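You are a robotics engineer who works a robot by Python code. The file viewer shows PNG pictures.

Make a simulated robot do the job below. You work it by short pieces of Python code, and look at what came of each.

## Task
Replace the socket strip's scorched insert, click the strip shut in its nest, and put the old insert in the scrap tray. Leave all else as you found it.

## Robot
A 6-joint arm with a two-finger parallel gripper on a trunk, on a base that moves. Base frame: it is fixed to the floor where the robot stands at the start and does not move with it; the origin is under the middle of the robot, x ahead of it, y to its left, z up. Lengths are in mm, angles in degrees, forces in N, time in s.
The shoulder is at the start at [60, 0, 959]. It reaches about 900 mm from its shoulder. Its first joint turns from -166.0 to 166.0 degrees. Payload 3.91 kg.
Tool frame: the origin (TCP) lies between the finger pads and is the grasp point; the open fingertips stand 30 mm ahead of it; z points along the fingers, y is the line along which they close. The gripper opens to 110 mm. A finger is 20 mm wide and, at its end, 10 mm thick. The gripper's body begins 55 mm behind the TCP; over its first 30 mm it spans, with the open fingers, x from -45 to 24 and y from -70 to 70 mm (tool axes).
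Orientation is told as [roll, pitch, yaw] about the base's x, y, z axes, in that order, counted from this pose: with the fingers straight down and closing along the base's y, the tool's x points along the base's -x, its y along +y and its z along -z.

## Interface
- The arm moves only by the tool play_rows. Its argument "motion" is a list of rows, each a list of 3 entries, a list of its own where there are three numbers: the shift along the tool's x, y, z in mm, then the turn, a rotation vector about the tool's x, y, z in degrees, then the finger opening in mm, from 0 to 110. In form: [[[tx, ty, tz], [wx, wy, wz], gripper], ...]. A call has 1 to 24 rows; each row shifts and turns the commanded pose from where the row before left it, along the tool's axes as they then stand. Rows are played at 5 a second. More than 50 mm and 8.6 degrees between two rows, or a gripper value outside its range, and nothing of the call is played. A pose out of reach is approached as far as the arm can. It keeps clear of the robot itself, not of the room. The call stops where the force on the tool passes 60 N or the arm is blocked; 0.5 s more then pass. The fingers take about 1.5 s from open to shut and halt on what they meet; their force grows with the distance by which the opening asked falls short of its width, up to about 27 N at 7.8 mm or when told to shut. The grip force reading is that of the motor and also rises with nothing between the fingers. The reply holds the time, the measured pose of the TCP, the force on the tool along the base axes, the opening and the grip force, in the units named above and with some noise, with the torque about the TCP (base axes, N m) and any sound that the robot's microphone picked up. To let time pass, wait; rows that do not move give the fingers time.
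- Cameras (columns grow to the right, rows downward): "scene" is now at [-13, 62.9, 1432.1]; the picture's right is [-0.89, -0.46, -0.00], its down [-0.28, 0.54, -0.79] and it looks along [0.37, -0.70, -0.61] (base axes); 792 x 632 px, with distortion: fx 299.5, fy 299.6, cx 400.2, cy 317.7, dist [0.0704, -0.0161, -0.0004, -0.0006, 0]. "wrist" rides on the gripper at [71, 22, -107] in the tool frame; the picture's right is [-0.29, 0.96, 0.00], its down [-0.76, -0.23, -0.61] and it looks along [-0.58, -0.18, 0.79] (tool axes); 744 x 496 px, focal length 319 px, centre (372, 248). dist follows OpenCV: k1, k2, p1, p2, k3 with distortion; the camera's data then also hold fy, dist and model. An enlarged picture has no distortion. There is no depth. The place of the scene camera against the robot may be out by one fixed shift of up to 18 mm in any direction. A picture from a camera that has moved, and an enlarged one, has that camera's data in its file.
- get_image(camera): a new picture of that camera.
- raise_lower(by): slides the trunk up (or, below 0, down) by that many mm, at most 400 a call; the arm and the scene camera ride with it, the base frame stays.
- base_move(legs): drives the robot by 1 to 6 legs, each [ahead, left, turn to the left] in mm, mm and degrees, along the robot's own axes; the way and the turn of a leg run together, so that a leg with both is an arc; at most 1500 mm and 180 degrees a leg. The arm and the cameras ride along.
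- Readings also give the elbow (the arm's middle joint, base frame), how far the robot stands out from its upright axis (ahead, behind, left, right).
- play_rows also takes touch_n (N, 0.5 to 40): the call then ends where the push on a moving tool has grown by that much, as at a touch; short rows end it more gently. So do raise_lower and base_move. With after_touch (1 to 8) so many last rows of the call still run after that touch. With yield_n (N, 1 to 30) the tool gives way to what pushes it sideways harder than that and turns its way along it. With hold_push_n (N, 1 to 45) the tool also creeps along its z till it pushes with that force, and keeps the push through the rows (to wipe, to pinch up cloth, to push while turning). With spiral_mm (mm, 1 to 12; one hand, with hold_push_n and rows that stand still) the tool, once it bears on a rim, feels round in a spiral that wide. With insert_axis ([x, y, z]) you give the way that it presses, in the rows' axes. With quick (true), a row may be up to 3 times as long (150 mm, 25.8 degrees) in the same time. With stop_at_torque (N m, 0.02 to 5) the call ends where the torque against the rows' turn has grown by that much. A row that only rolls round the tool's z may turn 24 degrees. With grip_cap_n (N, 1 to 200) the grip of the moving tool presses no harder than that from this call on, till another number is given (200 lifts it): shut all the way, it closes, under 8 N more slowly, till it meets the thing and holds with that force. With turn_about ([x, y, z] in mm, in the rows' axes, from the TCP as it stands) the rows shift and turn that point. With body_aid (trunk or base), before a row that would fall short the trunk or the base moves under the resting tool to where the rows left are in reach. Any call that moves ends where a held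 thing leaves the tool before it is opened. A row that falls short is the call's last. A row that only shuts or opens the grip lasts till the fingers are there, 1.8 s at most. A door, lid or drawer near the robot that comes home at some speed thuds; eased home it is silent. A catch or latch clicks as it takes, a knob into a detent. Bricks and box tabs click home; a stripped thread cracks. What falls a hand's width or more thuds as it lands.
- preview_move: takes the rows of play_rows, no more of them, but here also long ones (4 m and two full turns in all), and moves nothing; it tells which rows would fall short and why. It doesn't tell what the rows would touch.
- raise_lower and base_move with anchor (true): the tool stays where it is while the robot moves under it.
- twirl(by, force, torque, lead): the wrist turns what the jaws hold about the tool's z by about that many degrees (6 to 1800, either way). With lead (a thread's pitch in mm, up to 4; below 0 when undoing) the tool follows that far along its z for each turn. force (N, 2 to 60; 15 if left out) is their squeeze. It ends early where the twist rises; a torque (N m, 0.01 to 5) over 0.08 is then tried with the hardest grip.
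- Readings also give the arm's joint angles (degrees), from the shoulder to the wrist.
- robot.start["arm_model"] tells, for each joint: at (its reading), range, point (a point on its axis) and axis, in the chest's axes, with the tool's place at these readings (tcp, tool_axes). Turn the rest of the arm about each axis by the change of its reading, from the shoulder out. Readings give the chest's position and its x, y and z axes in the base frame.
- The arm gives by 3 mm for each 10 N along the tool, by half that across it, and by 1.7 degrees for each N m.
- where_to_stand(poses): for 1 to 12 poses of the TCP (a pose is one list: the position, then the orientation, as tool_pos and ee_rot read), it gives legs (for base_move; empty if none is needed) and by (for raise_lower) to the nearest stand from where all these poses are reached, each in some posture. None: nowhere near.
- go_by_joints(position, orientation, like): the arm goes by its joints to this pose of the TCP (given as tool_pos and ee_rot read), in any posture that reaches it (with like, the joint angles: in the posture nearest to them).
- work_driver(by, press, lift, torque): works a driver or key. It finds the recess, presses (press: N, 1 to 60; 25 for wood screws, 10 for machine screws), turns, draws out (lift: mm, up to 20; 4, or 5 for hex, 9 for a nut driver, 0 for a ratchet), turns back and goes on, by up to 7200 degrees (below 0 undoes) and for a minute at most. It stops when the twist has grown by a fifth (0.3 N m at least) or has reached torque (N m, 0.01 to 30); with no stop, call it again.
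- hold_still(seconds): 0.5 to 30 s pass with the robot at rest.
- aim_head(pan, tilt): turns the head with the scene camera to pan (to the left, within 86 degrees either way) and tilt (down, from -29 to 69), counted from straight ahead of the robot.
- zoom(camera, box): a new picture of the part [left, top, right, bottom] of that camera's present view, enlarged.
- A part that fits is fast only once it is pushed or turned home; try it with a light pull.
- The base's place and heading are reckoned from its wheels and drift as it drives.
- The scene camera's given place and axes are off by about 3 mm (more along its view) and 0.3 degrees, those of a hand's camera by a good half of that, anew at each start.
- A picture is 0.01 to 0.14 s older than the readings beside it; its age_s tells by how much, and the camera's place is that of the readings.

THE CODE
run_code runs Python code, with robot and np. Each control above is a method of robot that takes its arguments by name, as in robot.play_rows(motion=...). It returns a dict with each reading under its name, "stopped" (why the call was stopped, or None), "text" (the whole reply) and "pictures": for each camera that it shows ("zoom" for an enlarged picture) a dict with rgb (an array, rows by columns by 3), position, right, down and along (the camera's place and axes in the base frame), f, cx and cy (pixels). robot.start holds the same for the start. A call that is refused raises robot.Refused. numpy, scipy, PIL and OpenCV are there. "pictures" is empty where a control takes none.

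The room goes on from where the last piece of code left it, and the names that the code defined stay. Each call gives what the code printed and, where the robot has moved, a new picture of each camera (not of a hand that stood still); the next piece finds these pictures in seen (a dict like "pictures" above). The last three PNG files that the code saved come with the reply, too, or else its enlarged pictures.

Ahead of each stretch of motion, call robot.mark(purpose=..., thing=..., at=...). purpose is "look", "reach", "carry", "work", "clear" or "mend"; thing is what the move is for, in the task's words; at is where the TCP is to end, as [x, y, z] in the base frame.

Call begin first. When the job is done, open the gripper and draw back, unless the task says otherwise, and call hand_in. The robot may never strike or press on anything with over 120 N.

Request:
begin()

```text
The code runs in /workdir/runs/start0.
time_s: 0.0
tool_pos: [252.7, -396.4, 1002.9]
ee_rot: [0.0, 0.0, 0.0]
ft_force: [-1.0, 0.8, 0.0]
torque: [-0.01, 0.01, 0.0]
grip_width: 110.2
finger_force: 0.0
joint angles: [64.1, 23.5, 0.0, 78.1, 0.0, 78.4, -64.0]
elbow: [109.7, -106.9, 1305.6]
trunk travel left (down, up): [-399.0, 191.0]
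robot x, y, heading: [-4.6, -1.4, -0.0]
stands out: [304.0, 296.0, 296.0, 467.0]
chest position: [0.5, -1.3, 959.0]
chest axes: [[1.0, 0.0, -0.0001], [0.0, 1.0, 0.0004], [0.0001, -0.0004, 1.0]]
head pan, tilt: [-62.3, 37.5]
at 0 s; pictures: scene, wrist
```

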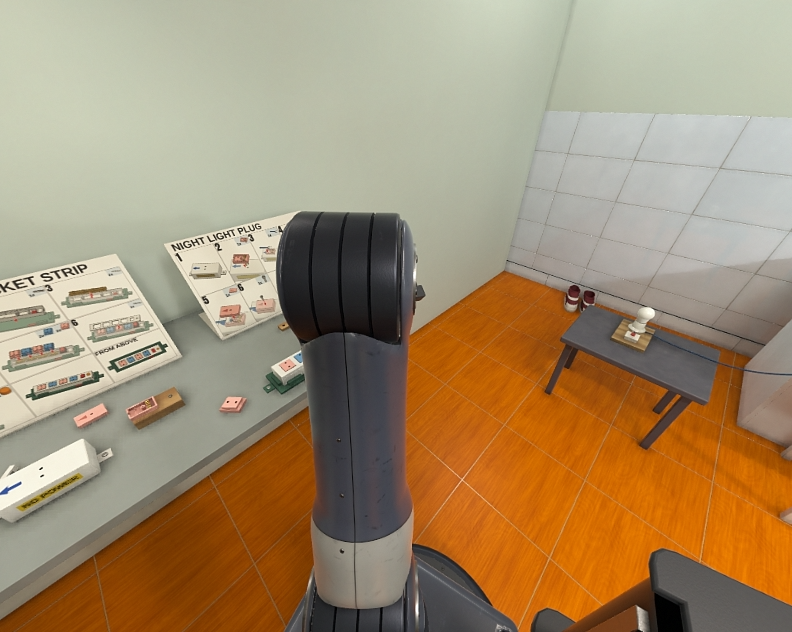

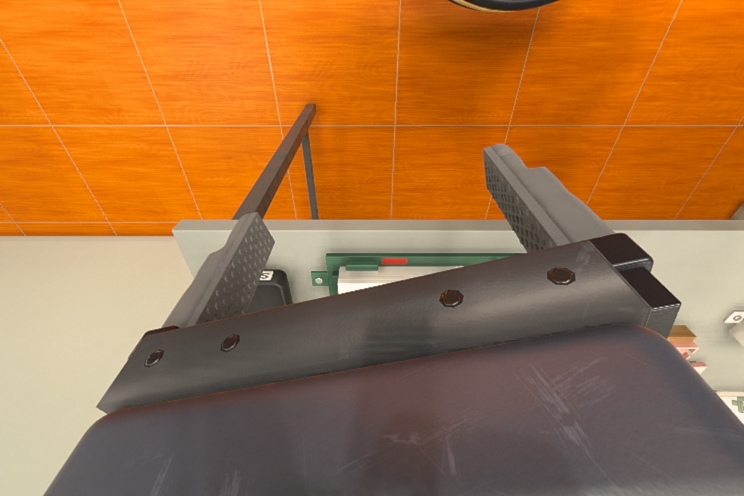

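```python
import json
s=robot.start
for k,v in s.items():
    if k!='pictures': print(k, v)
for k,p in s['pictures'].items():
    print(k,{a:b for a,b in p.items() if a!='rgb'})
from PIL import Image
def save(p,name):
    Image.fromarray(np.asarray(p['rgb']).astype(np.uint8)).save(name)
z=robot.zoom(camera='scene',box=[0,240,200,440]); save(z['pictures']['zoom'],'z1.png')
print({a:b for a,b in z['pictures']['zoom'].items() if a!='rgb'})
z=robot.zoom(camera='scene',box=[150,200,350,420]); save(z['pictures']['zoom'],'z2.png')
```

```text
stopped None
text time_s: 0.0
tool_pos: [252.7, -396.4, 1002.9]
ee_rot: [0.0, 0.0, 0.0]
ft_force: [-1.0, 0.8, 0.0]
torque: [-0.01, 0.01, 0.0]
grip_width: 110.2
finger_force: 0.0
joint angles: [64.1, 23.5, 0.0, 78.1, 0.0, 78.4, -64.0]
elbow: [109.7, -106.9, 1305.6]
trunk travel left (down, up): [-399.0, 191.0]
robot x, y, heading: [-4.6, -1.4, -0.0]
stands out: [304.0, 296.0, 296.0, 467.0]
chest position: [0.5, -1.3, 959.0]
chest axes: [[1.0, 0.0, -0.0001], [0.0, 1.0, 0.0004], [0.0001, -0.0004, 1.0]]
head pan, tilt: [-62.3, 37.5]
time_s 0.0
tool_pos [252.7, -396.4, 1002.9]
ee_rot [0.0, 0.0, 0.0]
ft_force [-1.0, 0.8, 0.0]
torque [-0.01, 0.01, 0.0]
grip_width 110.2
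finger_force 0.0
joint angles [64.1, 23.5, 0.0, 78.1, 0.0, 78.4, -64.0]
elbow [109.7, -106.9, 1305.6]
trunk travel left (down, up) [-399.0, 191.0]
robot x, y, heading [-4.6, -1.4, -0.0]
stands out [304.0, 296.0, 296.0, 467.0]
chest position [0.5, -1.3, 959.0]
chest axes [[1.0, 0.0, -0.0001], [0.0, 1.0, 0.0004], [0.0001, -0.0004, 1.0]]
head pan, tilt [-62.3, 37.5]
arm_model {'at': [64.05, 23.45, 0.0, 78.14, -0.01, 78.41, -64.04], 'range': [[-164.0, 164.0], [-84.0, 118.0], [0.0, 0.0], [2.0, 152.0], [-164.0, 164.0], [-115.0, 115.0], [-172.0, 172.0]], 'point': [[59.9, 0.3, -165.5], [59.9, 0.4, 0.2], [78.9, -38.7, 100.4], [111.2, -105.0, 346.1], [154.7, -194.3, 295.1], [252.6, -395.6, 249.3], [252.6, -395.6, 179.3]], 'axis': [[0.0001, -0.0004, -1.0], [0.8992, 0.4376, -0.0001], [0.0, 0.0, 0.0], [0.8992, 0.4376, -0.0001], [0.4287, -0.8809, -0.2006], [0.8992, 0.4376, -0.0002], [0.0, -0.0005, -1.0]], 'slides': [False, False, False, False, False, False, False], 'tcp': [252.6, -395.7, 44.3], 'tool_axes': [[-1.0, 0.0001, 0.0], [0.0001, 1.0, -0.0005], [0.0, -0.0005, -1.0]]}
scene {'position': array([ -13. ,   62.9, 1432.1]), 'right': array([-8.854e-01, -4.649e-01, -1.000e-04]), 'down': array([-0.2829,  0.539 , -0.7934]), 'along': array([ 0.3688, -0.7024, -0.6087]), 'f': 299.5, 'cx': 400.2, 'cy': 317.7, 'fy': 299.6, 'dist': array([ 0.0704, -0.0161, -0.0004, -0.0006,  0.    ]), 'model': 'radial', 'age_s': 0.071}
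wrist {'position': array([ 183.7, -373.7, 1108.8]), 'right': array([ 2.907e-01,  9.568e-01, -3.000e-04]), 'down': array([ 0.7598, -0.2306,  0.6079]), 'along': array([ 0.5816, -0.177 , -0.7939]), 'f': 319.4, 'cx': 372.0, 'cy': 248.0, 'age_s': 0.072}
{'position': array([ -13. ,   62.9, 1432.1]), 'right': array([-8.854e-01, -4.649e-01, -1.000e-04]), 'down': array([-0.2829,  0.539 , -0.7934]), 'along': array([ 0.3688, -0.7024, -0.6087]), 'f': 979.5, 'cx': 1233.7, 'cy': 245.9, 'age_s': 0.071}
at 0 s; pictures: z1.png, z2.png
```

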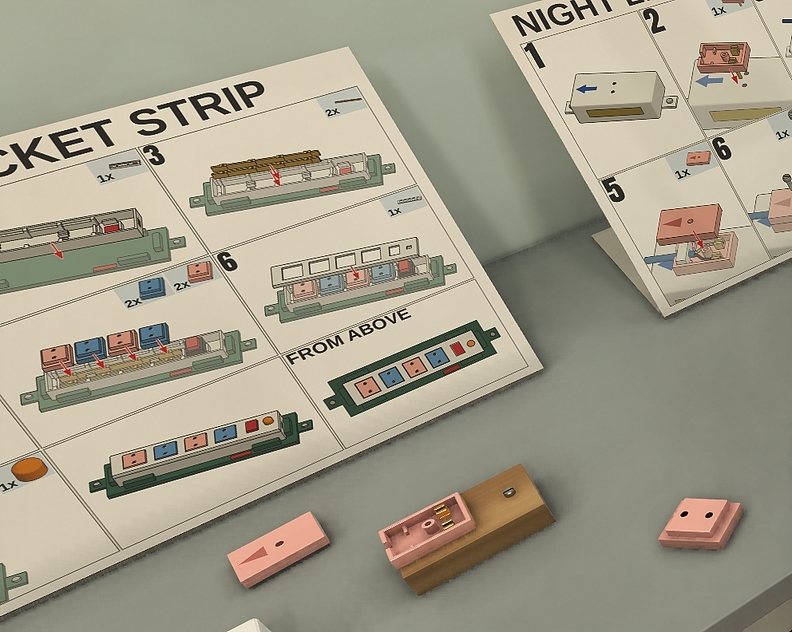

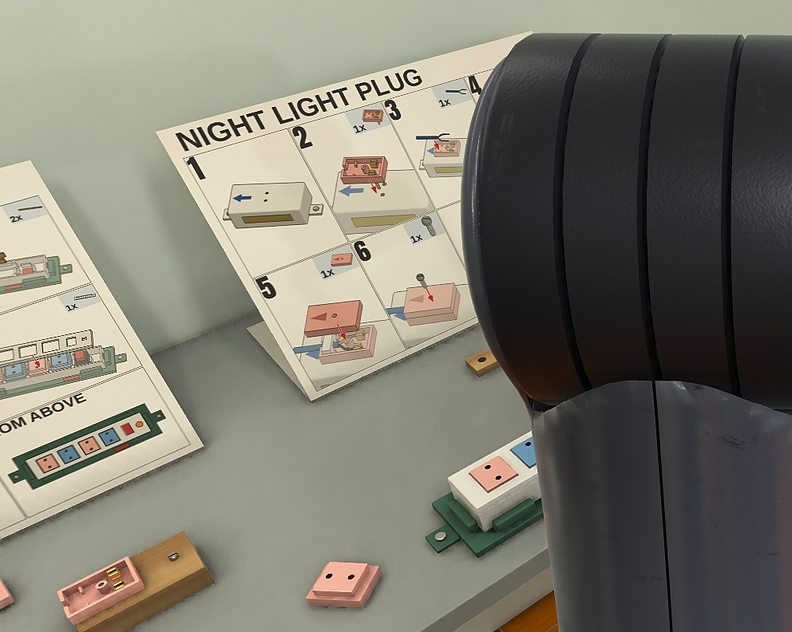

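```python
import cv2
from scipy.spatial.transform import Rotation as Rot
def ray(p,u,v):
    if 'dist' in p and p.get('dist') is not None:
        K=np.array([[p['f'],0,p['cx']],[0,p.get('fy',p['f']),p['cy']],[0,0,1]])
        x,y=cv2.undistortPoints(np.array([[[u,v]]],float),K,np.array(p['dist']))[0,0]
    else:
        x=(u-p['cx'])/p['f'];y=(v-p['cy'])/p['f']
    d=x*np.array(p['right'])+y*np.array(p['down'])+np.array(p['along'])
    return np.array(p['position'],float),d/np.linalg.norm(d)
def atz(p,u,v,z):
    o,d=ray(p,u,v); return o+d*(z-o[2])/d[2]
def proj(p,X):
    X=np.array(X,float)-p['position']
    c=np.array([X@p['right'],X@p['down'],X@p['along']])
    if p.get('dist') is not None:
        K=np.array([[p['f'],0,p['cx']],[0,p.get('fy',p['f']),p['cy']],[0,0,1]])
        return cv2.projectPoints(c[None],np.zeros(3),np.zeros(3),K,np.array(p['dist']))[0][0,0]
    return np.array([p['cx']+p['f']*c[0]/c[2],p['cy']+p['f']*c[1]/c[2]])
def tri(*obs):
    A=np.zeros((3,3));b=np.zeros(3);R=[]
    for p,u,v in obs:
        o,d=ray(p,u,v);M=np.eye(3)-np.outer(d,d);A+=M;b+=M@o;R.append((o,M))
    X=np.linalg.solve(A,b)
    return X,[round(float(np.linalg.norm(M@(X-o))),2) for o,M in R]
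def zoom(cam,box,name):
    z=robot.zoom(camera=cam,box=[int(b) for b in box])['pictures']['zoom']; save(z,name); return z
np.set_printoptions(precision=2,suppress=True)
S0=s['pictures']['scene'];W0=s['pictures']['wrist']
zw0=zoom('wrist',[230,210,530,410],'zw0.png')
zs0=zoom('scene',[200,320,330,430],'zs0.png')
robot.mark(purpose='look',thing='socket strip and its card',at=s['tool_pos'])
r=robot.aim_head(pan=-10,tilt=40)
print(r['text'])
```

```text
time_s: 1.6
tool_pos: [252.7, -396.4, 1002.9]
ee_rot: [0.0, 0.0, 0.0]
ft_force: [0.5, 0.0, 0.1]
torque: [-0.03, 0.01, 0.02]
grip_width: 110.2
finger_force: 0.1
joint angles: [64.1, 23.5, 0.0, 78.1, 0.0, 78.4, -64.0]
elbow: [109.7, -106.9, 1305.6]
trunk travel left (down, up): [-399.0, 191.0]
robot x, y, heading: [-4.6, -1.4, -0.0]
stands out: [304.0, 296.0, 296.0, 466.0]
chest position: [0.5, -1.3, 959.0]
chest axes: [[1.0, 0.0, -0.0001], [0.0, 1.0, 0.0004], [0.0001, -0.0004, 1.0]]
head pan, tilt: [-10.1, 40.0]
at 2 s; pictures: scene, wrist, zw0.png, zs0.png
```

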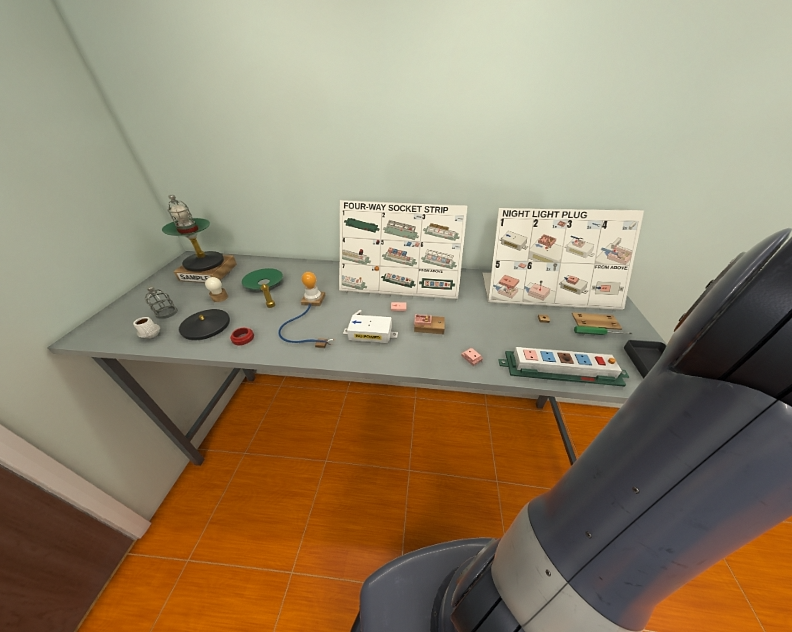

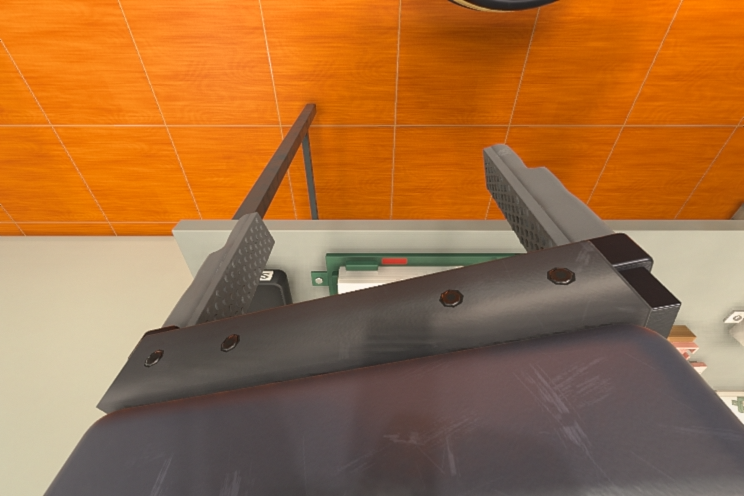

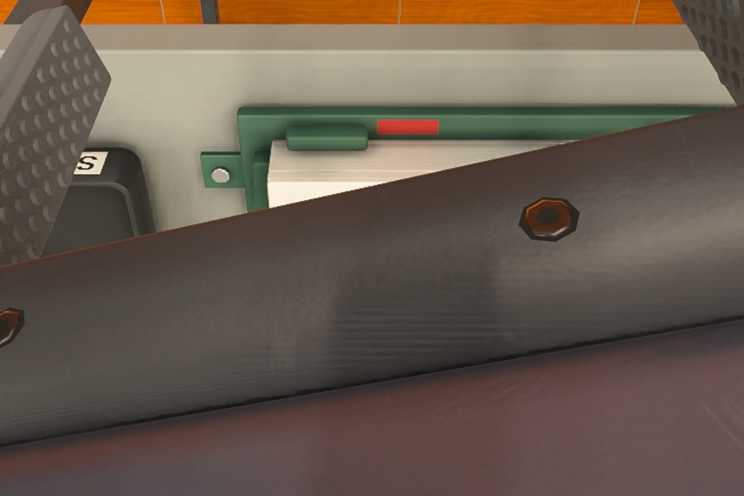

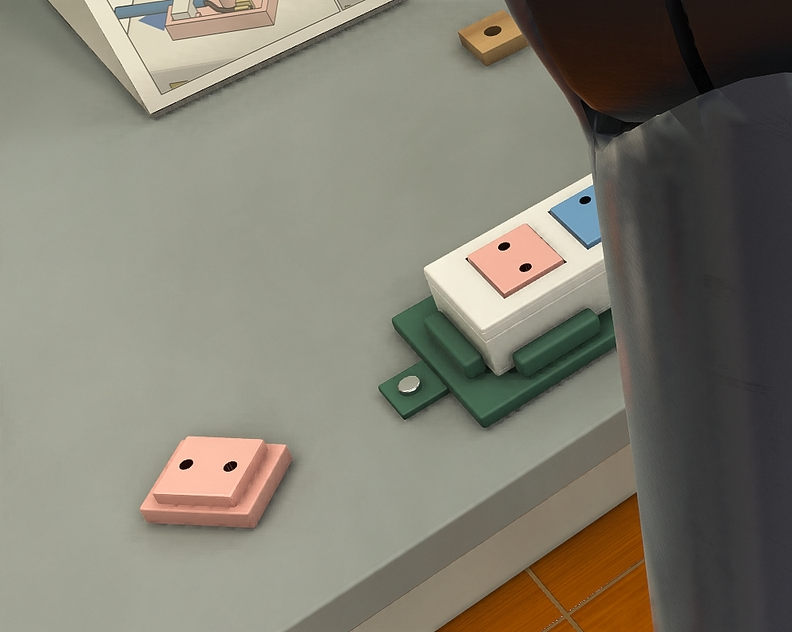

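```python
S1=seen['scene']
print({a:b for a,b in S1.items() if a!='rgb'})
za=zoom('scene',[335,195,470,303],'za.png')
zb=zoom('scene',[495,310,635,420],'zb.png')
zc=zoom('scene',[525,280,680,400],'zc.png')
```

```text
{'position': array([  37.4,  135.1, 1427.7]), 'right': array([-0.17, -0.98, -0.  ]), 'down': array([-0.63,  0.11, -0.77]), 'along': array([ 0.75, -0.13, -0.64]), 'f': 299.5, 'cx': 400.2, 'cy': 317.7, 'fy': 299.6, 'dist': array([ 0.07, -0.02, -0.  , -0.  ,  0.  ]), 'model': 'radial', 'age_s': 0.078}
at 2 s; pictures: za.png, zb.png, zc.png
```

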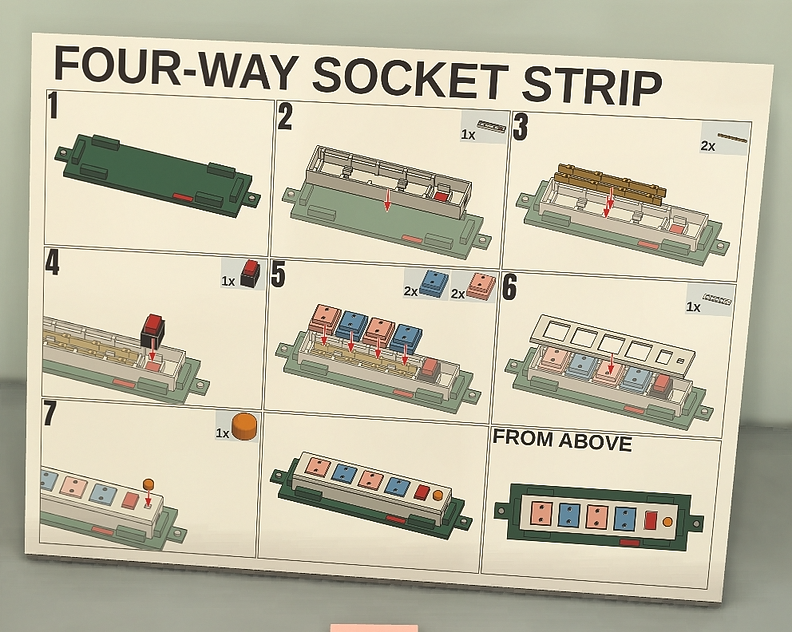

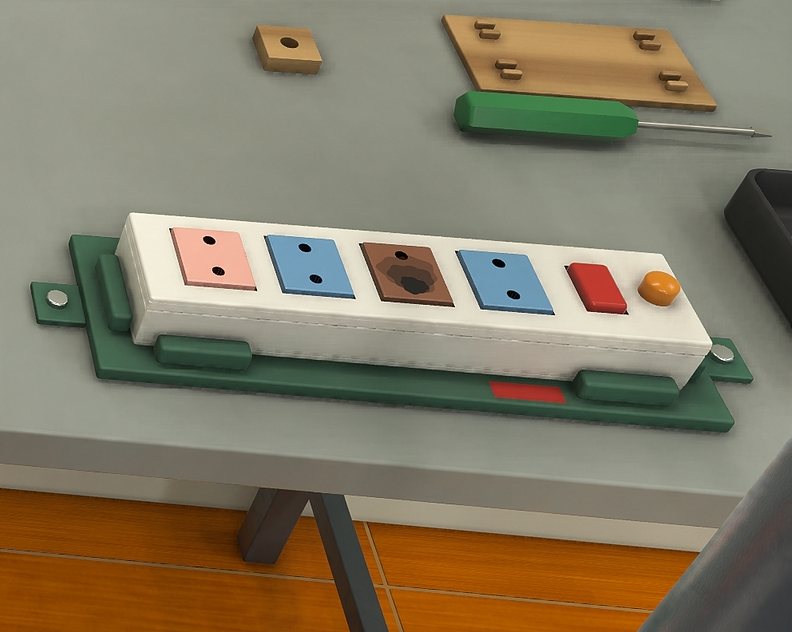

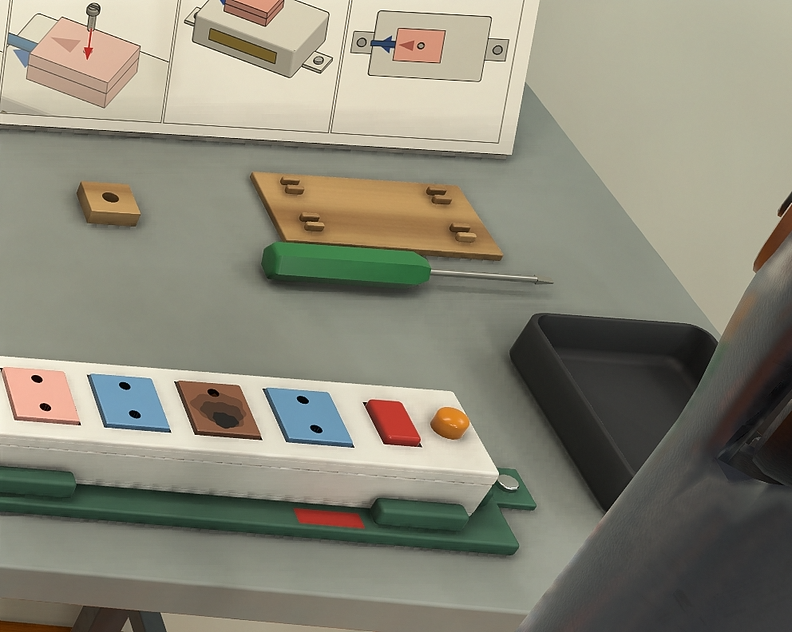

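```python
za=zoom('scene',[378,208,426,246],'za.png')
zb2=zoom('scene',[378,235,426,273],'zb.png')
zc2=zoom('scene',[417,237,465,275],'zc.png')
```

```text
at 2 s; pictures: za.png, zb.png, zc.png
```

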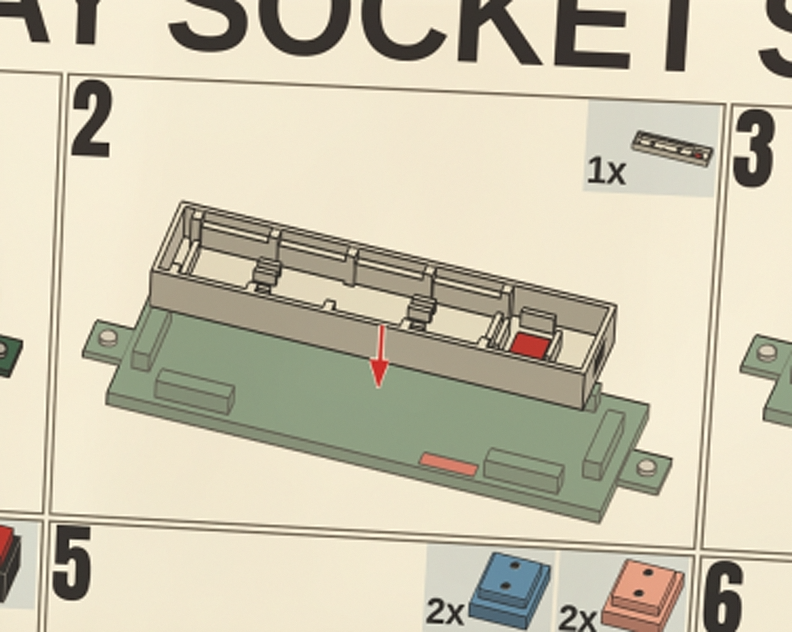

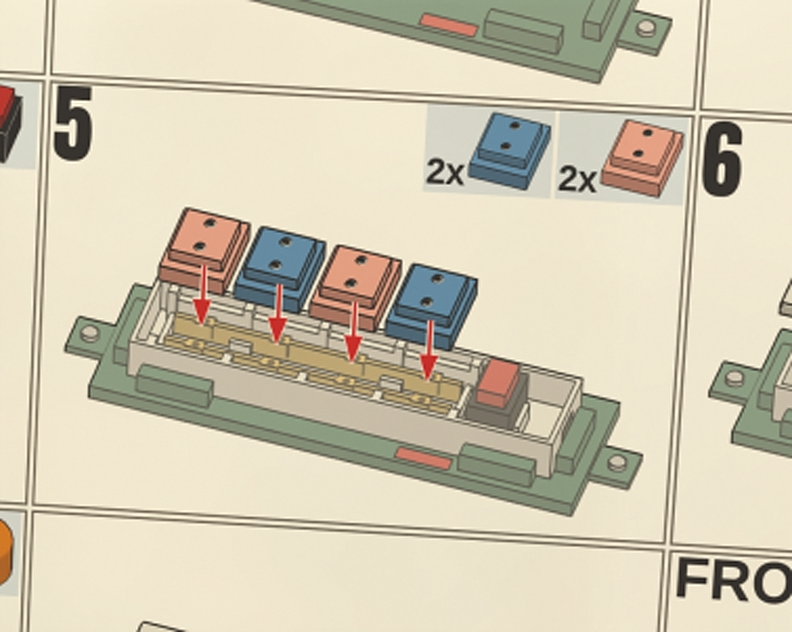

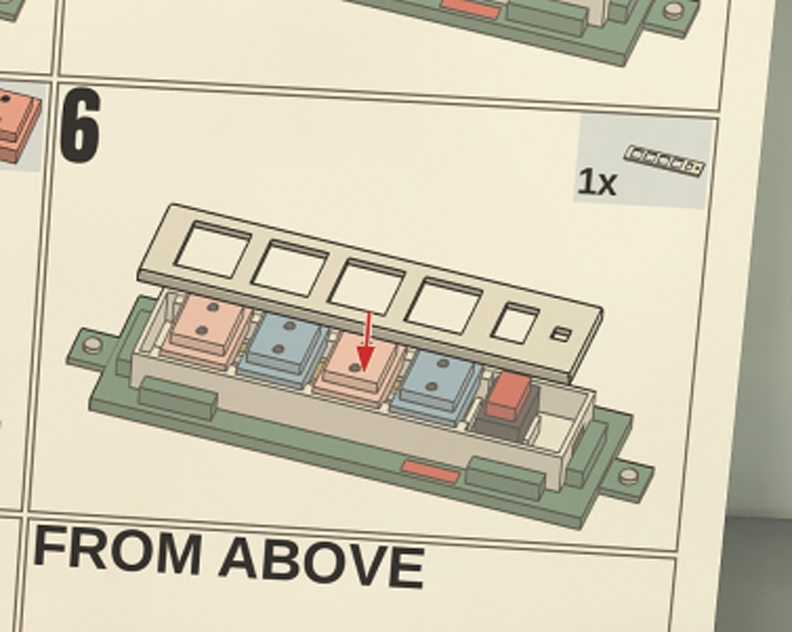

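```python
zd=zoom('scene',[497,335,557,383],'zd.png')
ze=zoom('scene',[575,342,635,390],'ze.png')
zf=zoom('scene',[450,337,496,374],'zf.png')
```

```text
at 2 s; pictures: zd.png, ze.png, zf.png
```

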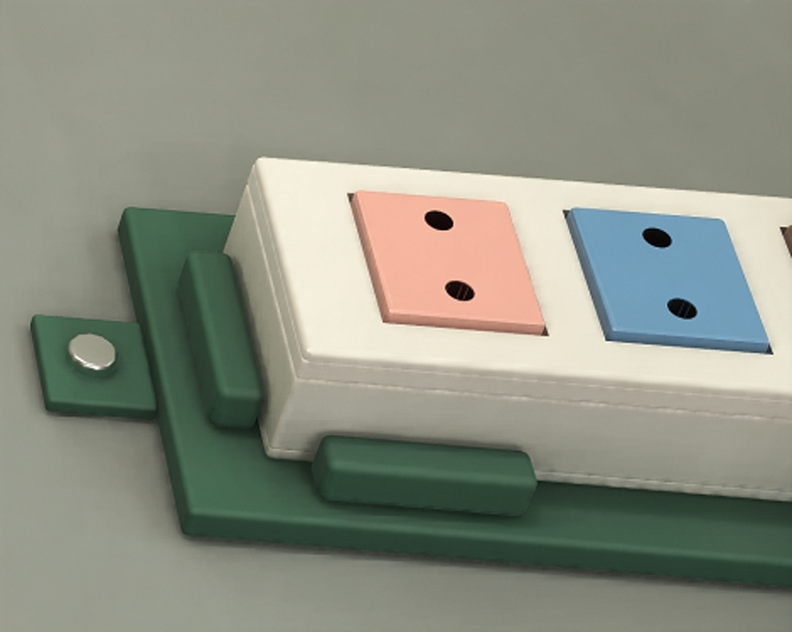

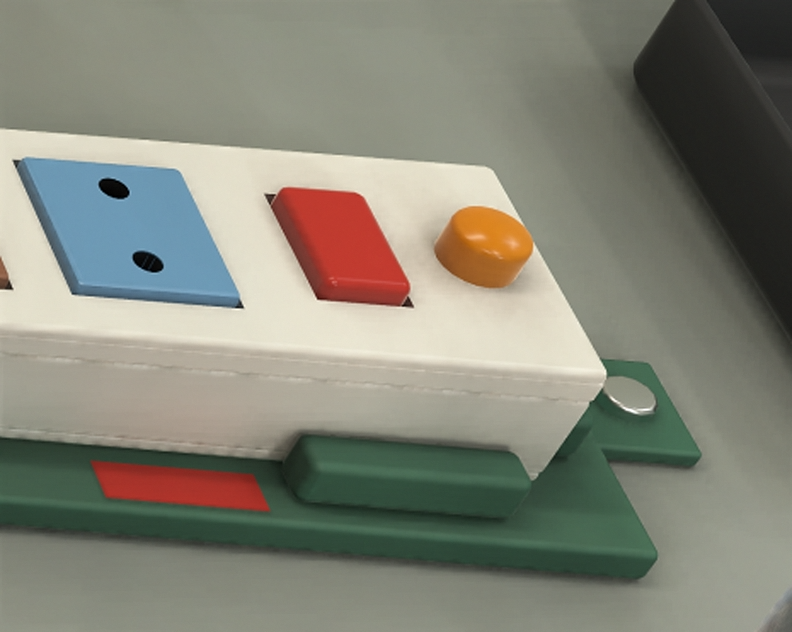

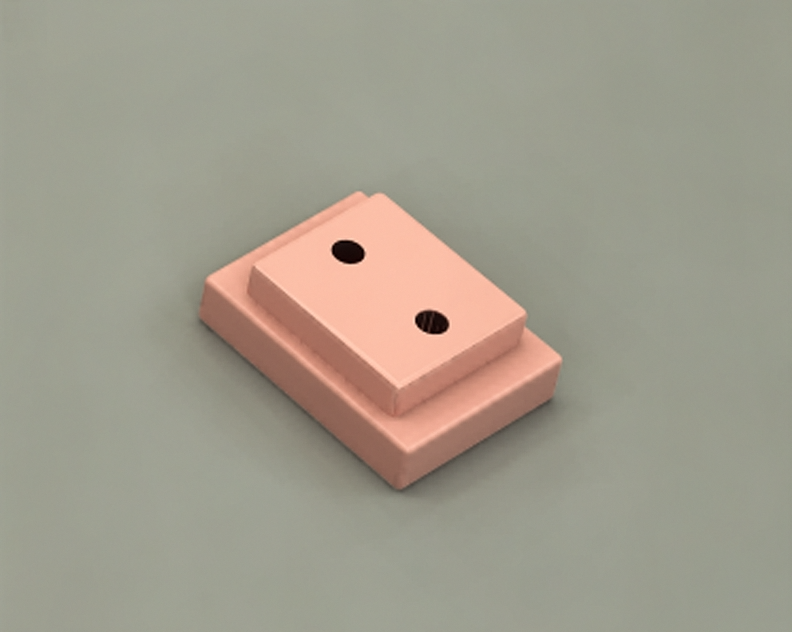

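```python
print('R screw',tri((ze,630,395),(zw0,220,175)))
print('L screw',tri((zd,92,351),(zs0,408,383)))
print('nest corner front right top',tri((ze,655,555),(zw0,238,113)))
print('cover FR top',tri((ze,605,373),(zw0,269,181)))
print('red mark',tri((ze,270,511),(zw0,377,120)),tri((ze,92,461),(zw0,439,134)))
print('hole1',tri((zd,438,220),(zs0,504,246)),tri((zd,459,290),(zs0,525,268)))
print('spare holes',tri((zf,348,251),(zs0,186,464)),tri((zf,432,321),(zs0,230,466)))
print('cover FL',tri((zd,305,357),(zs0,484,331)),'BL',tri((zd,258,158),(zs0,424,268)))
```

```text
R screw (array([ 450.78, -530.42,  795.23]), [4.3, 4.3])
L screw (array([ 529.25, -234.95,  811.03]), [0.1, 0.1])
nest corner front right top (array([ 411.62, -503.13,  798.74]), [4.98, 4.98])
cover FR top (array([ 432.73, -492.04,  830.29]), [4.72, 4.72])
red mark (array([ 434.37, -436.54,  799.96]), [4.07, 4.07]) (array([ 450.38, -408.29,  802.16]), [3.81, 3.81])
hole1 (array([ 522.85, -298.15,  844.51]), [0.33, 0.33]) (array([ 503.1 , -291.51,  846.06]), [0.52, 0.52])
spare holes (array([ 569.09, -154.33,  822.66]), [0.3, 0.3]) (array([ 551.95, -162.37,  822.49]), [0.34, 0.34])
cover FL (array([ 499.69, -259.87,  836.73]), [0.32, 0.32]) BL (array([ 547.2 , -272.06,  842.37]), [0.36, 0.36])
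at 2 s; pictures: none, as the robot has not moved
```

```python
zg=zoom('scene',[337,260,385,298],'za.png')
zh=zoom('scene',[417,210,465,248],'zb.png')
zbig=zoom('scene',[430,260,680,440],'tmp.png')
import os; os.remove('tmp.png')
def topview(p,c,ang,z,ha,hb,sc,name=None,grid=50):
    # picture right = -a (robot's right), picture up = +b (away)
    b=np.array([np.cos(np.radians(ang)),np.sin(np.radians(ang)),0]);a=np.array([-b[1],b[0],0])
    W=int(2*ha*sc);H=int(2*hb*sc)
    uu,vv=np.meshgrid(np.arange(W),np.arange(H))
    A=ha-uu/sc;B=hb-vv/sc
    X=np.array([c[0],c[1],z])+A[...,None]*a+B[...,None]*b-p['position']
    d=X@p['along']
    mx=(p['cx']+p['f']*(X@p['right'])/d).astype(np.float32);my=(p['cy']+p['f']*(X@p['down'])/d).astype(np.float32)
    im=cv2.remap(np.asarray(p['rgb']).astype(np.uint8),mx,my,cv2.INTER_CUBIC)
    if grid:
        for g in np.arange(-(ha//grid)*grid,ha,grid):
            u=int(round((ha-g)*sc));cv2.line(im,(u,0),(u,12),(255,255,0),1);cv2.putText(im,str(int(g)),(u-10,24),0,0.35,(255,255,0))
            for h in np.arange(-(hb//grid)*grid,hb,grid):
                cv2.drawMarker(im,(u,int(round((hb-h)*sc))),(255,255,0),cv2.MARKER_CROSS,5,1)
        for g in np.arange(-(hb//grid)*grid,hb,grid):
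            v=int(round((hb-g)*sc));cv2.line(im,(0,v),(12,v),(255,255,0),1);cv2.putText(im,str(int(g)),(14,v+4),0,0.35,(255,255,0))
    if name: Image.fromarray(im).save(name)
    return im
_=topview(zbig,[540,-400],-17,795,330,220,1.5,'zc.png')
```

```text
at 2 s; pictures: za.png, zb.png, zc.png
```

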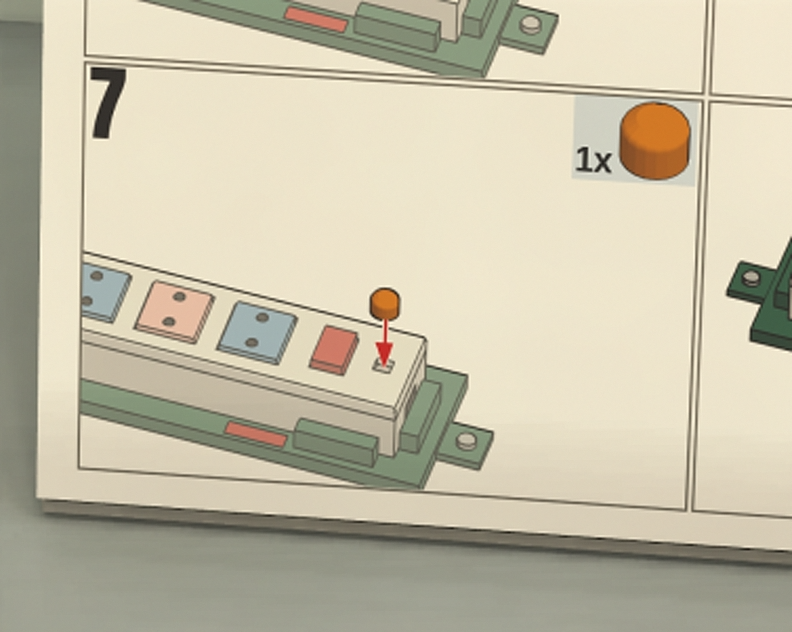

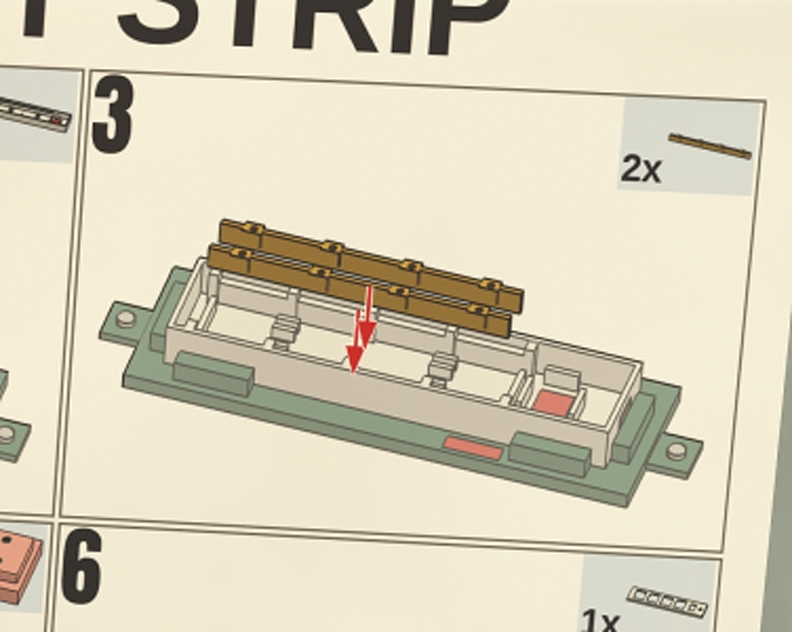

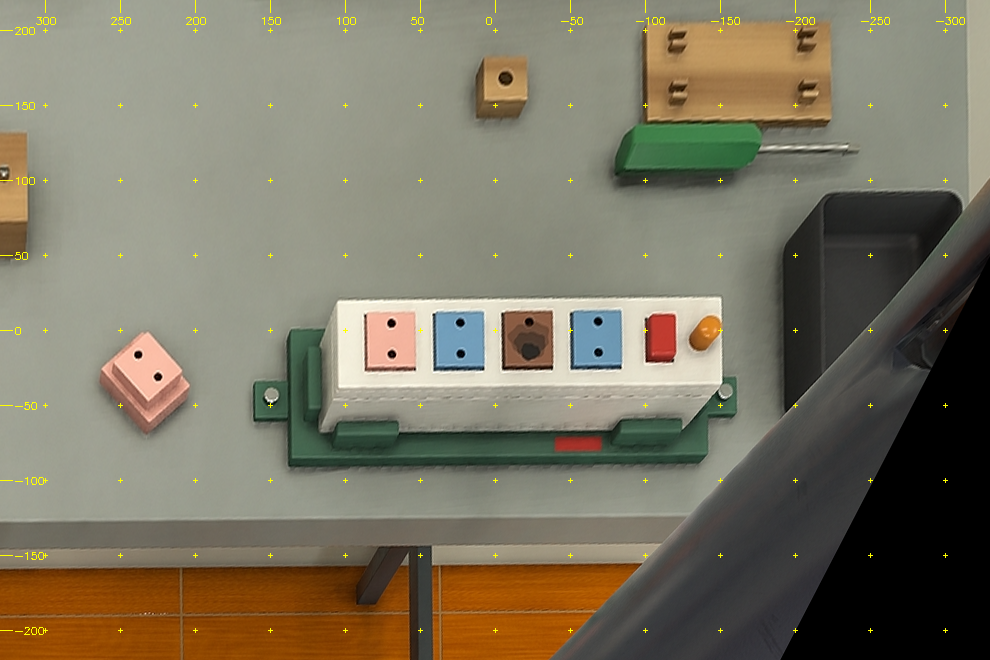

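```python
R0=np.diag([-1.,1,-1])
def RM(rpy): return Rot.from_euler('xyz',rpy,degrees=True).as_matrix()@R0
last=r
def brief(r):
    print({k:r.get(k) for k in ['time_s','stopped','tool_pos','ee_rot','ft_force','torque','grip_width','finger_force','joint angles']})
    known=('time_s','tool_pos','ee_rot','ft_force','torque','grip_width','finger_force','joint angles','elbow','trunk travel','robot x','stands out','chest','head pan')
    for l in r['text'].split('\n'):
        if not l.startswith(known): print('  >>',l)
def rows_from(poses,p0=None,R=None):
    p=np.array(last['tool_pos'] if p0 is None else p0,float);R=RM(last['ee_rot']) if R is None else R
    out=[]
    for q,Q,g in poses:
        out.append([[float(x) for x in R.T@(np.array(q)-p)],[float(x) for x in Rot.from_matrix(R.T@Q).as_rotvec(degrees=True)],float(g)])
        p=np.array(q,float);R=Q
    return out
def ease(n):
    t=np.arange(1,n+1)/n
    return 0.5*t+0.5*(1-np.cos(np.pi*t))/2
def line(q,rpy,g,n,g0=None,p0=None,rpy0=None):
    p=np.array(last['tool_pos'] if p0 is None else p0,float);R=RM(last['ee_rot'] if rpy0 is None else rpy0);Q=RM(rpy)
    w=Rot.from_matrix(Q@R.T).as_rotvec();g0=g if g0 is None else g0
    return [(p+(np.array(q)-p)*t,Rot.from_rotvec(w*t).as_matrix()@R,g0+(g-g0)*t) for t in ease(n)]
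def play(rows,**k):
    global last
    last=robot.play_rows(motion=rows,**k);brief(last);return last
tgt=[492,-386,935]
rows=rows_from(line(tgt,[0,0,73],74,12,g0=110))
print(robot.preview_move(motion=rows)['text'])
robot.mark(purpose='reach',thing="socket strip's cover",at=tgt)
play(rows)
```

```text
every row is in reach
{'time_s': 4.6, 'stopped': None, 'tool_pos': [492.6, -385.8, 934.1], 'ee_rot': [0.0, -0.1, 73.0], 'ft_force': [-0.3, -0.1, 0.3], 'torque': [-0.01, -0.01, 0.0], 'grip_width': 75.7, 'finger_force': 0.1, 'joint angles': [41.8, 48.2, 0.0, 51.1, 0.1, 80.6, -114.9]}
  >> joints allow a turn about the tool's z of: [280.0, -50.0]
at 5 s; pictures: scene, wrist
```

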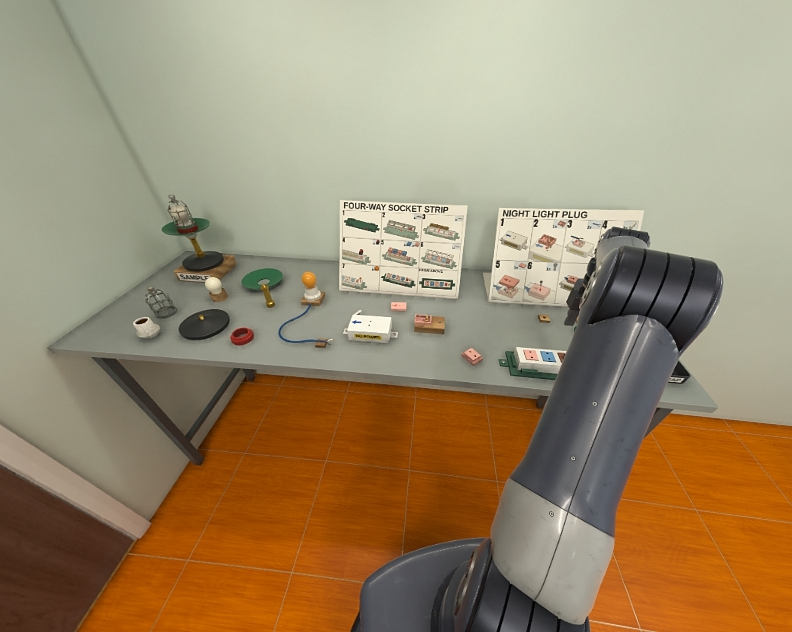

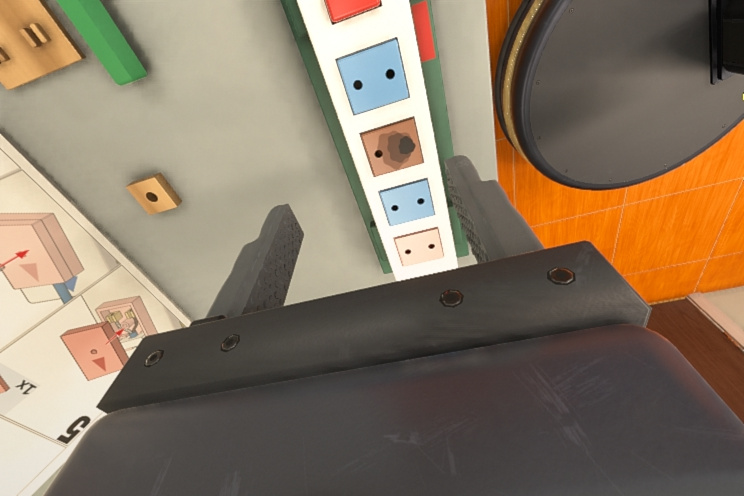

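```python
W1=seen['wrist'];P1=dict(last)
w1a=zoom('wrist',[280,0,470,127],'za.png')
w1b=zoom('wrist',[310,100,520,290],'zb.png')
w1c=zoom('wrist',[230,130,530,330],'zc.png')
w1all=robot.zoom(camera='wrist',box=[150,0,600,300])['pictures']['zoom']
print({a:b for a,b in w1a.items() if a!='rgb'})
```

```text
{'position': array([ 450.4, -448.2, 1041.2]), 'right': array([-0.83,  0.56, -0.  ]), 'down': array([0.44, 0.66, 0.61]), 'along': array([ 0.34,  0.5 , -0.79]), 'f': 1247.3, 'cx': 360.3, 'cy': 968.6, 'age_s': 0.091}
at 5 s; pictures: za.png, zb.png, zc.png
```

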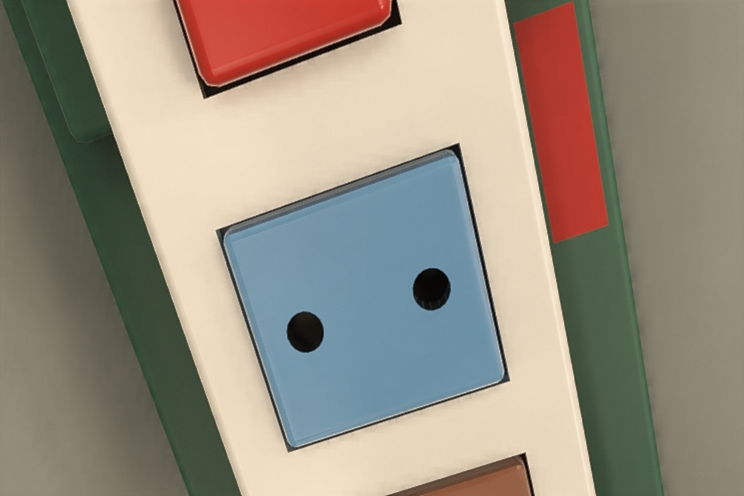

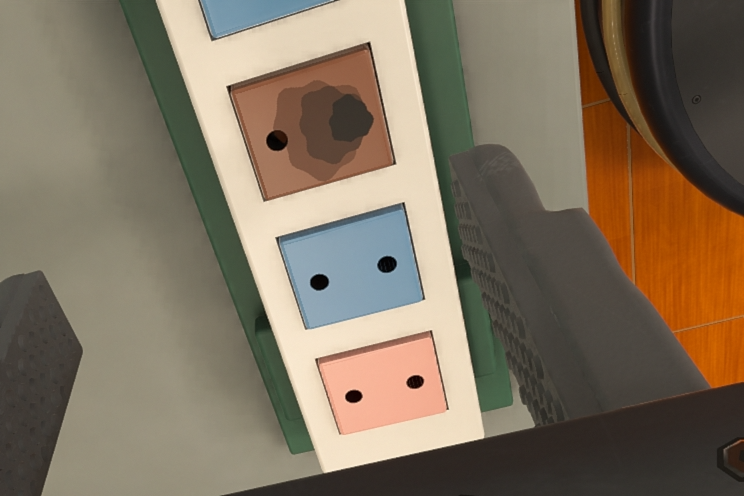

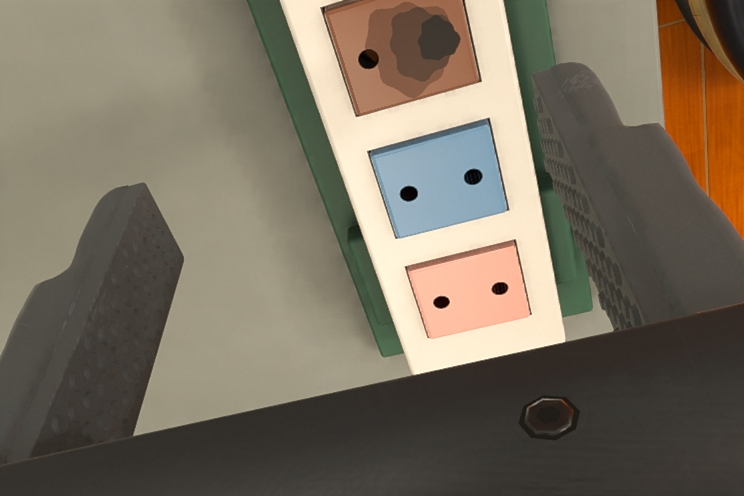

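```python
print(tri((zw0,377,120),(w1a,574,2)),tri((zw0,439,120),(w1a,608,225)))
from scipy.optimize import least_squares
pts={
'redFR':[(zw0,377,120),(w1a,574,2),(ze,270,511)],
'redFL':[(zw0,439,120),(w1a,608,225),(ze,106,497)],
'screwR':[(zw0,220,175),(ze,630,395)],
'coverFR':[(ze,605,373),(zw0,269,181)],
'h4b':[(w1a,305.5,331.5),(ze,114,188)],
'h4f':[(w1a,432,289),(ze,148,261.5)],
'h1b':[(w1b,353.5,396),(zd,438.5,220),(zs0,504,246)],
'h1f':[(w1b,415.5,382),(zd,459.5,290.5),(zs0,525,268)],
'h2b':[(w1b,319,282),(zd,657,237.5),(zs0,585,200.5)],
'h2f':[(w1b,387,264.5),(zd,682,308.5)],
'win4FR':[(w1a,459,143.5),(ze,244,308)],
'win4BL':[(w1a,288,452),(ze,12,160)],
'win1FR':[(w1b,432,331),(zd,549,336)],
'win1BL':[(w1b,339,435),(zd,347,193)],
}
def isscene(p): return p['position'][2]>1300
def shifted(p,d):
    q=dict(p)
    if isscene(p): q['position']=p['position']+d
    return q
def res(d):
    out=[]
    for k,o in pts.items():
        oo=[(shifted(p,d),u,v) for p,u,v in o]
        X,_=tri(*oo)
        for p,u,v in oo:
            o_,d_=ray(p,u,v);e=(X-o_)-d_*((X-o_)@d_);out+=list(e)
    return out
f=least_squares(res,np.zeros(3));DS=f.x;print(DS,np.abs(f.fun).max())
ANG=-17.0
Bv=np.array([np.cos(np.radians(ANG)),np.sin(np.radians(ANG)),0]);Av=np.array([-Bv[1],Bv[0],0]);O=np.array([492.,-386,0])
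def ab(X): X=np.array(X)-O; return np.array([X@Av,X@Bv,X[2]])
def xyz(a,b,z): return O+a*Av+b*Bv+np.array([0,0,z])
for k,o in pts.items():
    X,e=tri(*[(shifted(p,DS),u,v) for p,u,v in o]);print(k,X,ab(X),e)
```

```text
(array([ 423.29, -432.75,  807.88]), [1.08, 1.08]) (array([ 432.21, -404.  ,  807.75]), [0.73, 0.73])
[-8.62 -2.85 -3.89] 1.2301654996980034
redFR [ 423.44 -432.64  807.25] [-64.65 -51.93 807.25] [1.25, 0.98, 0.33]
redFL [ 432.27 -403.88  807.12] [-34.56 -51.9  807.12] [0.86, 0.71, 0.34]
screwR [ 438.69 -524.08  803.59] [-147.64  -10.61  803.59] [0.27, 0.27]
coverFR [ 421.35 -487.06  837.4 ] [-117.3   -38.02  837.4 ] [0.71, 0.71]
h4b [ 477.62 -422.18  841.56] [-38.8   -3.17 841.56] [0.09, 0.09]
h4f [ 459.37 -416.7   841.53] [-38.89 -22.23 841.53] [0.06, 0.06]
h1b [ 514.5  -301.28  840.28] [ 87.6   -3.25 840.28] [0.02, 0.35, 0.35]
h1f [ 496.07 -295.63  840.29] [ 87.61 -22.53 840.29] [0.15, 0.5, 0.56]
h2b [ 502.21 -341.62  840.43] [ 45.42  -3.22 840.43] [0.11, 0.48, 0.53]
h2f [ 483.89 -336.29  841.02] [ 45.16 -22.29 841.02] [0.06, 0.06]
win4FR [ 447.15 -429.24  839.44] [-54.46 -30.25 839.44] [0.13, 0.13]
win4BL [ 490.05 -409.54  838.84] [-23.08   5.01 838.84] [0.08, 0.08]
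win1FR [ 483.75 -308.54  838.81] [ 71.67 -30.54 838.81] [0.23, 0.23]
win1BL [ 526.91 -288.61  838.23] [103.34   4.91 838.23] [0.07, 0.07]
at 5 s; pictures: none, as the robot has not moved
```

```python
def tool_pt(p,st,u,v,axis,val):
    o,d=ray(p,u,v);R=RM(st['ee_rot']);o=R.T@(o-np.array(st['tool_pos']));d=R.T@d
    return o+d*(val-o[axis])/d[axis]
for uv in [(145,183),(184,259),(133,436),(33,457)]: print(tool_pt(w1c,P1,*uv,1,-75.7/2))
for uv in [(533,74),(538,140)]: print(tool_pt(w1c,P1,*uv,1,75.7/2))
for uv in [(257,213),(275,241)]: print(tool_pt(W0,s,*uv,1,-55.1))
for uv in [(483.5,149),(486,187)]: print(tool_pt(W0,s,*uv,1,55.1))
for uv in [(67,0),(242,495),(505,0),(596,495)]: print(ab(atz(w1a,*uv,838.8)))
for uv in [(322,472),(484,437)]: print(ab(atz(w1b,*uv,838.8)))
zds=shifted(zd,DS);zes=shifted(ze,DS)
print('cover corners',[ab(atz(zds,*uv,838.3)) for uv in [(305,357),(258,158)]],[ab(atz(zes,*uv,838.3)) for uv in [(605,373),(490,168)]])
def atb(p,u,v,b):
    o,d=ray(p,u,v);t=(b-(o-O)@Bv)/(d@Bv);return ab(o+d*t)
print('front face',[atb(zds,*uv,-38.7) for uv in [(600,385),(598,402),(590,486)]])
print('nest front',[atb(zds,*uv,-54.7) for uv in [(400,531),(398,552)]])
_=topview(w1all,O[:2],ANG,838.8,140,60,4,'za.png',grid=20)
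zz=zoom('wrist',[240,190,330,250],'zb.png')
zt=zoom('scene',[650,350,710,398],'zc.png')
```

```text
[ 11.24 -37.85  25.95]
[ -6.99 -37.85  25.55]
[ -7.34 -37.85 -22.32]
[ 10.74 -37.85 -41.58]
[ 6.37 37.85 36.97]
[-14.12  37.85  48.86]
[  7.28 -55.1   29.  ]
[-11.18 -55.1   29.87]
[ 5.53 55.1  33.41]
[-14.94  55.1   35.5 ]
[-83.81  14.14 838.8 ]
[-19.08  14.04 838.8 ]
[-67.53 -39.59 838.8 ]
[ -2.83 -39.62 838.8 ]
[117.06  14.09 838.8 ]
[117.19 -39.43 838.8 ]
cover corners [array([119.71, -41.65, 838.3 ]), array([119.61,  12.77, 838.3 ])] [array([-116.97,  -37.9 ,  838.3 ]), array([-116.54,   14.77,  838.3 ])]
front face [array([ 62.53, -38.7 , 834.64]), array([ 61.5, -38.7, 829.8]), array([ 55.94, -38.7 , 805.36])]
nest front [array([ 95.6 , -54.7 , 805.06]), array([ 94.35, -54.7 , 798.77])]
at 5 s; pictures: za.png, zb.png, zc.png
```

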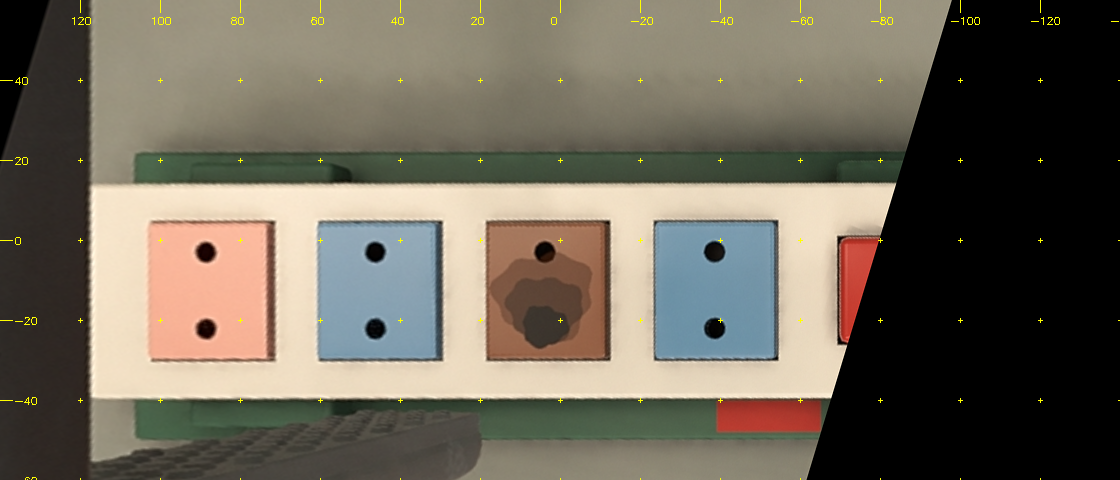

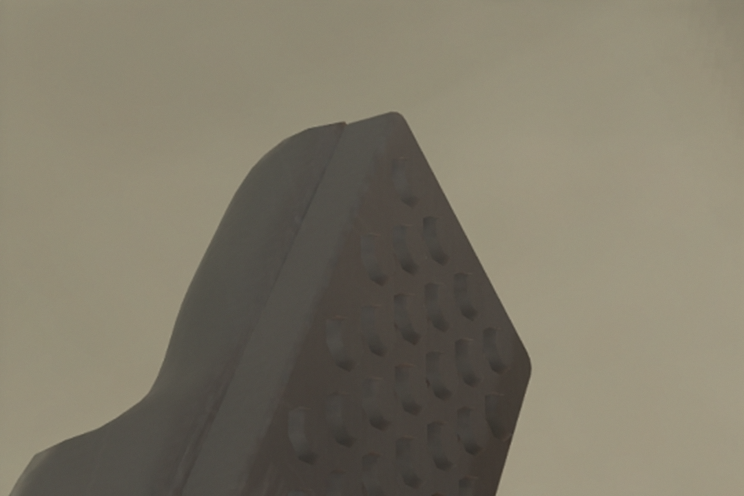

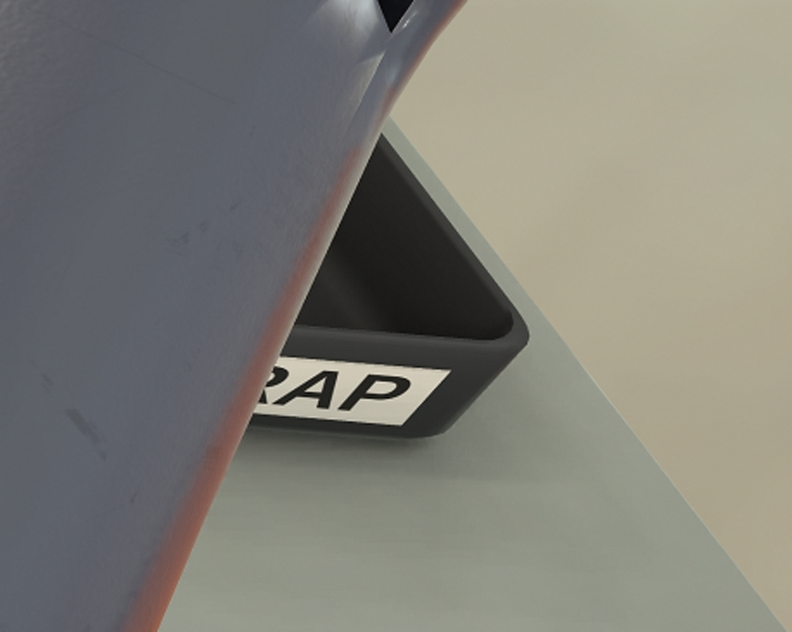

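```python
for i in range(3):
    g=robot.get_image(camera='wrist')
    print(g['text'] if i==0 else '', g.get('tool_pos'),g.get('ee_rot'),g.get('grip_width'),g['pictures']['wrist']['position'])
def camtool(p,st):
    R=RM(st['ee_rot']);return R.T@(p['position']-np.array(st['tool_pos'])),np.round(R.T@p['right'],4).tolist(),np.round(R.T@p['along'],4).tolist()
print(camtool(W0,s));print(camtool(zw0,s));print(camtool(W1,P1));print(camtool(w1c,P1))
```

```text
taken None None None [ 450.4 -448.2 1041.2]
 None None None [ 450.4 -448.2 1041.2]
 None None None [ 450.4 -448.2 1041.2]
(array([  69. ,   22.7, -105.9]), [-0.2907, 0.9568, 0.0003], [-0.5816, -0.177, 0.7939])
(array([  69. ,   22.7, -105.9]), [-0.2907, 0.9568, 0.0003], [-0.5816, -0.177, 0.7939])
(array([  71.82,   22.11, -107.23]), [-0.2899, 0.9571, 0.0012], [-0.5807, -0.1769, 0.7946])
(array([  71.82,   22.11, -107.23]), [-0.2899, 0.9571, 0.0012], [-0.5807, -0.1769, 0.7946])
at 5 s; pictures: none, as the robot has not moved
```

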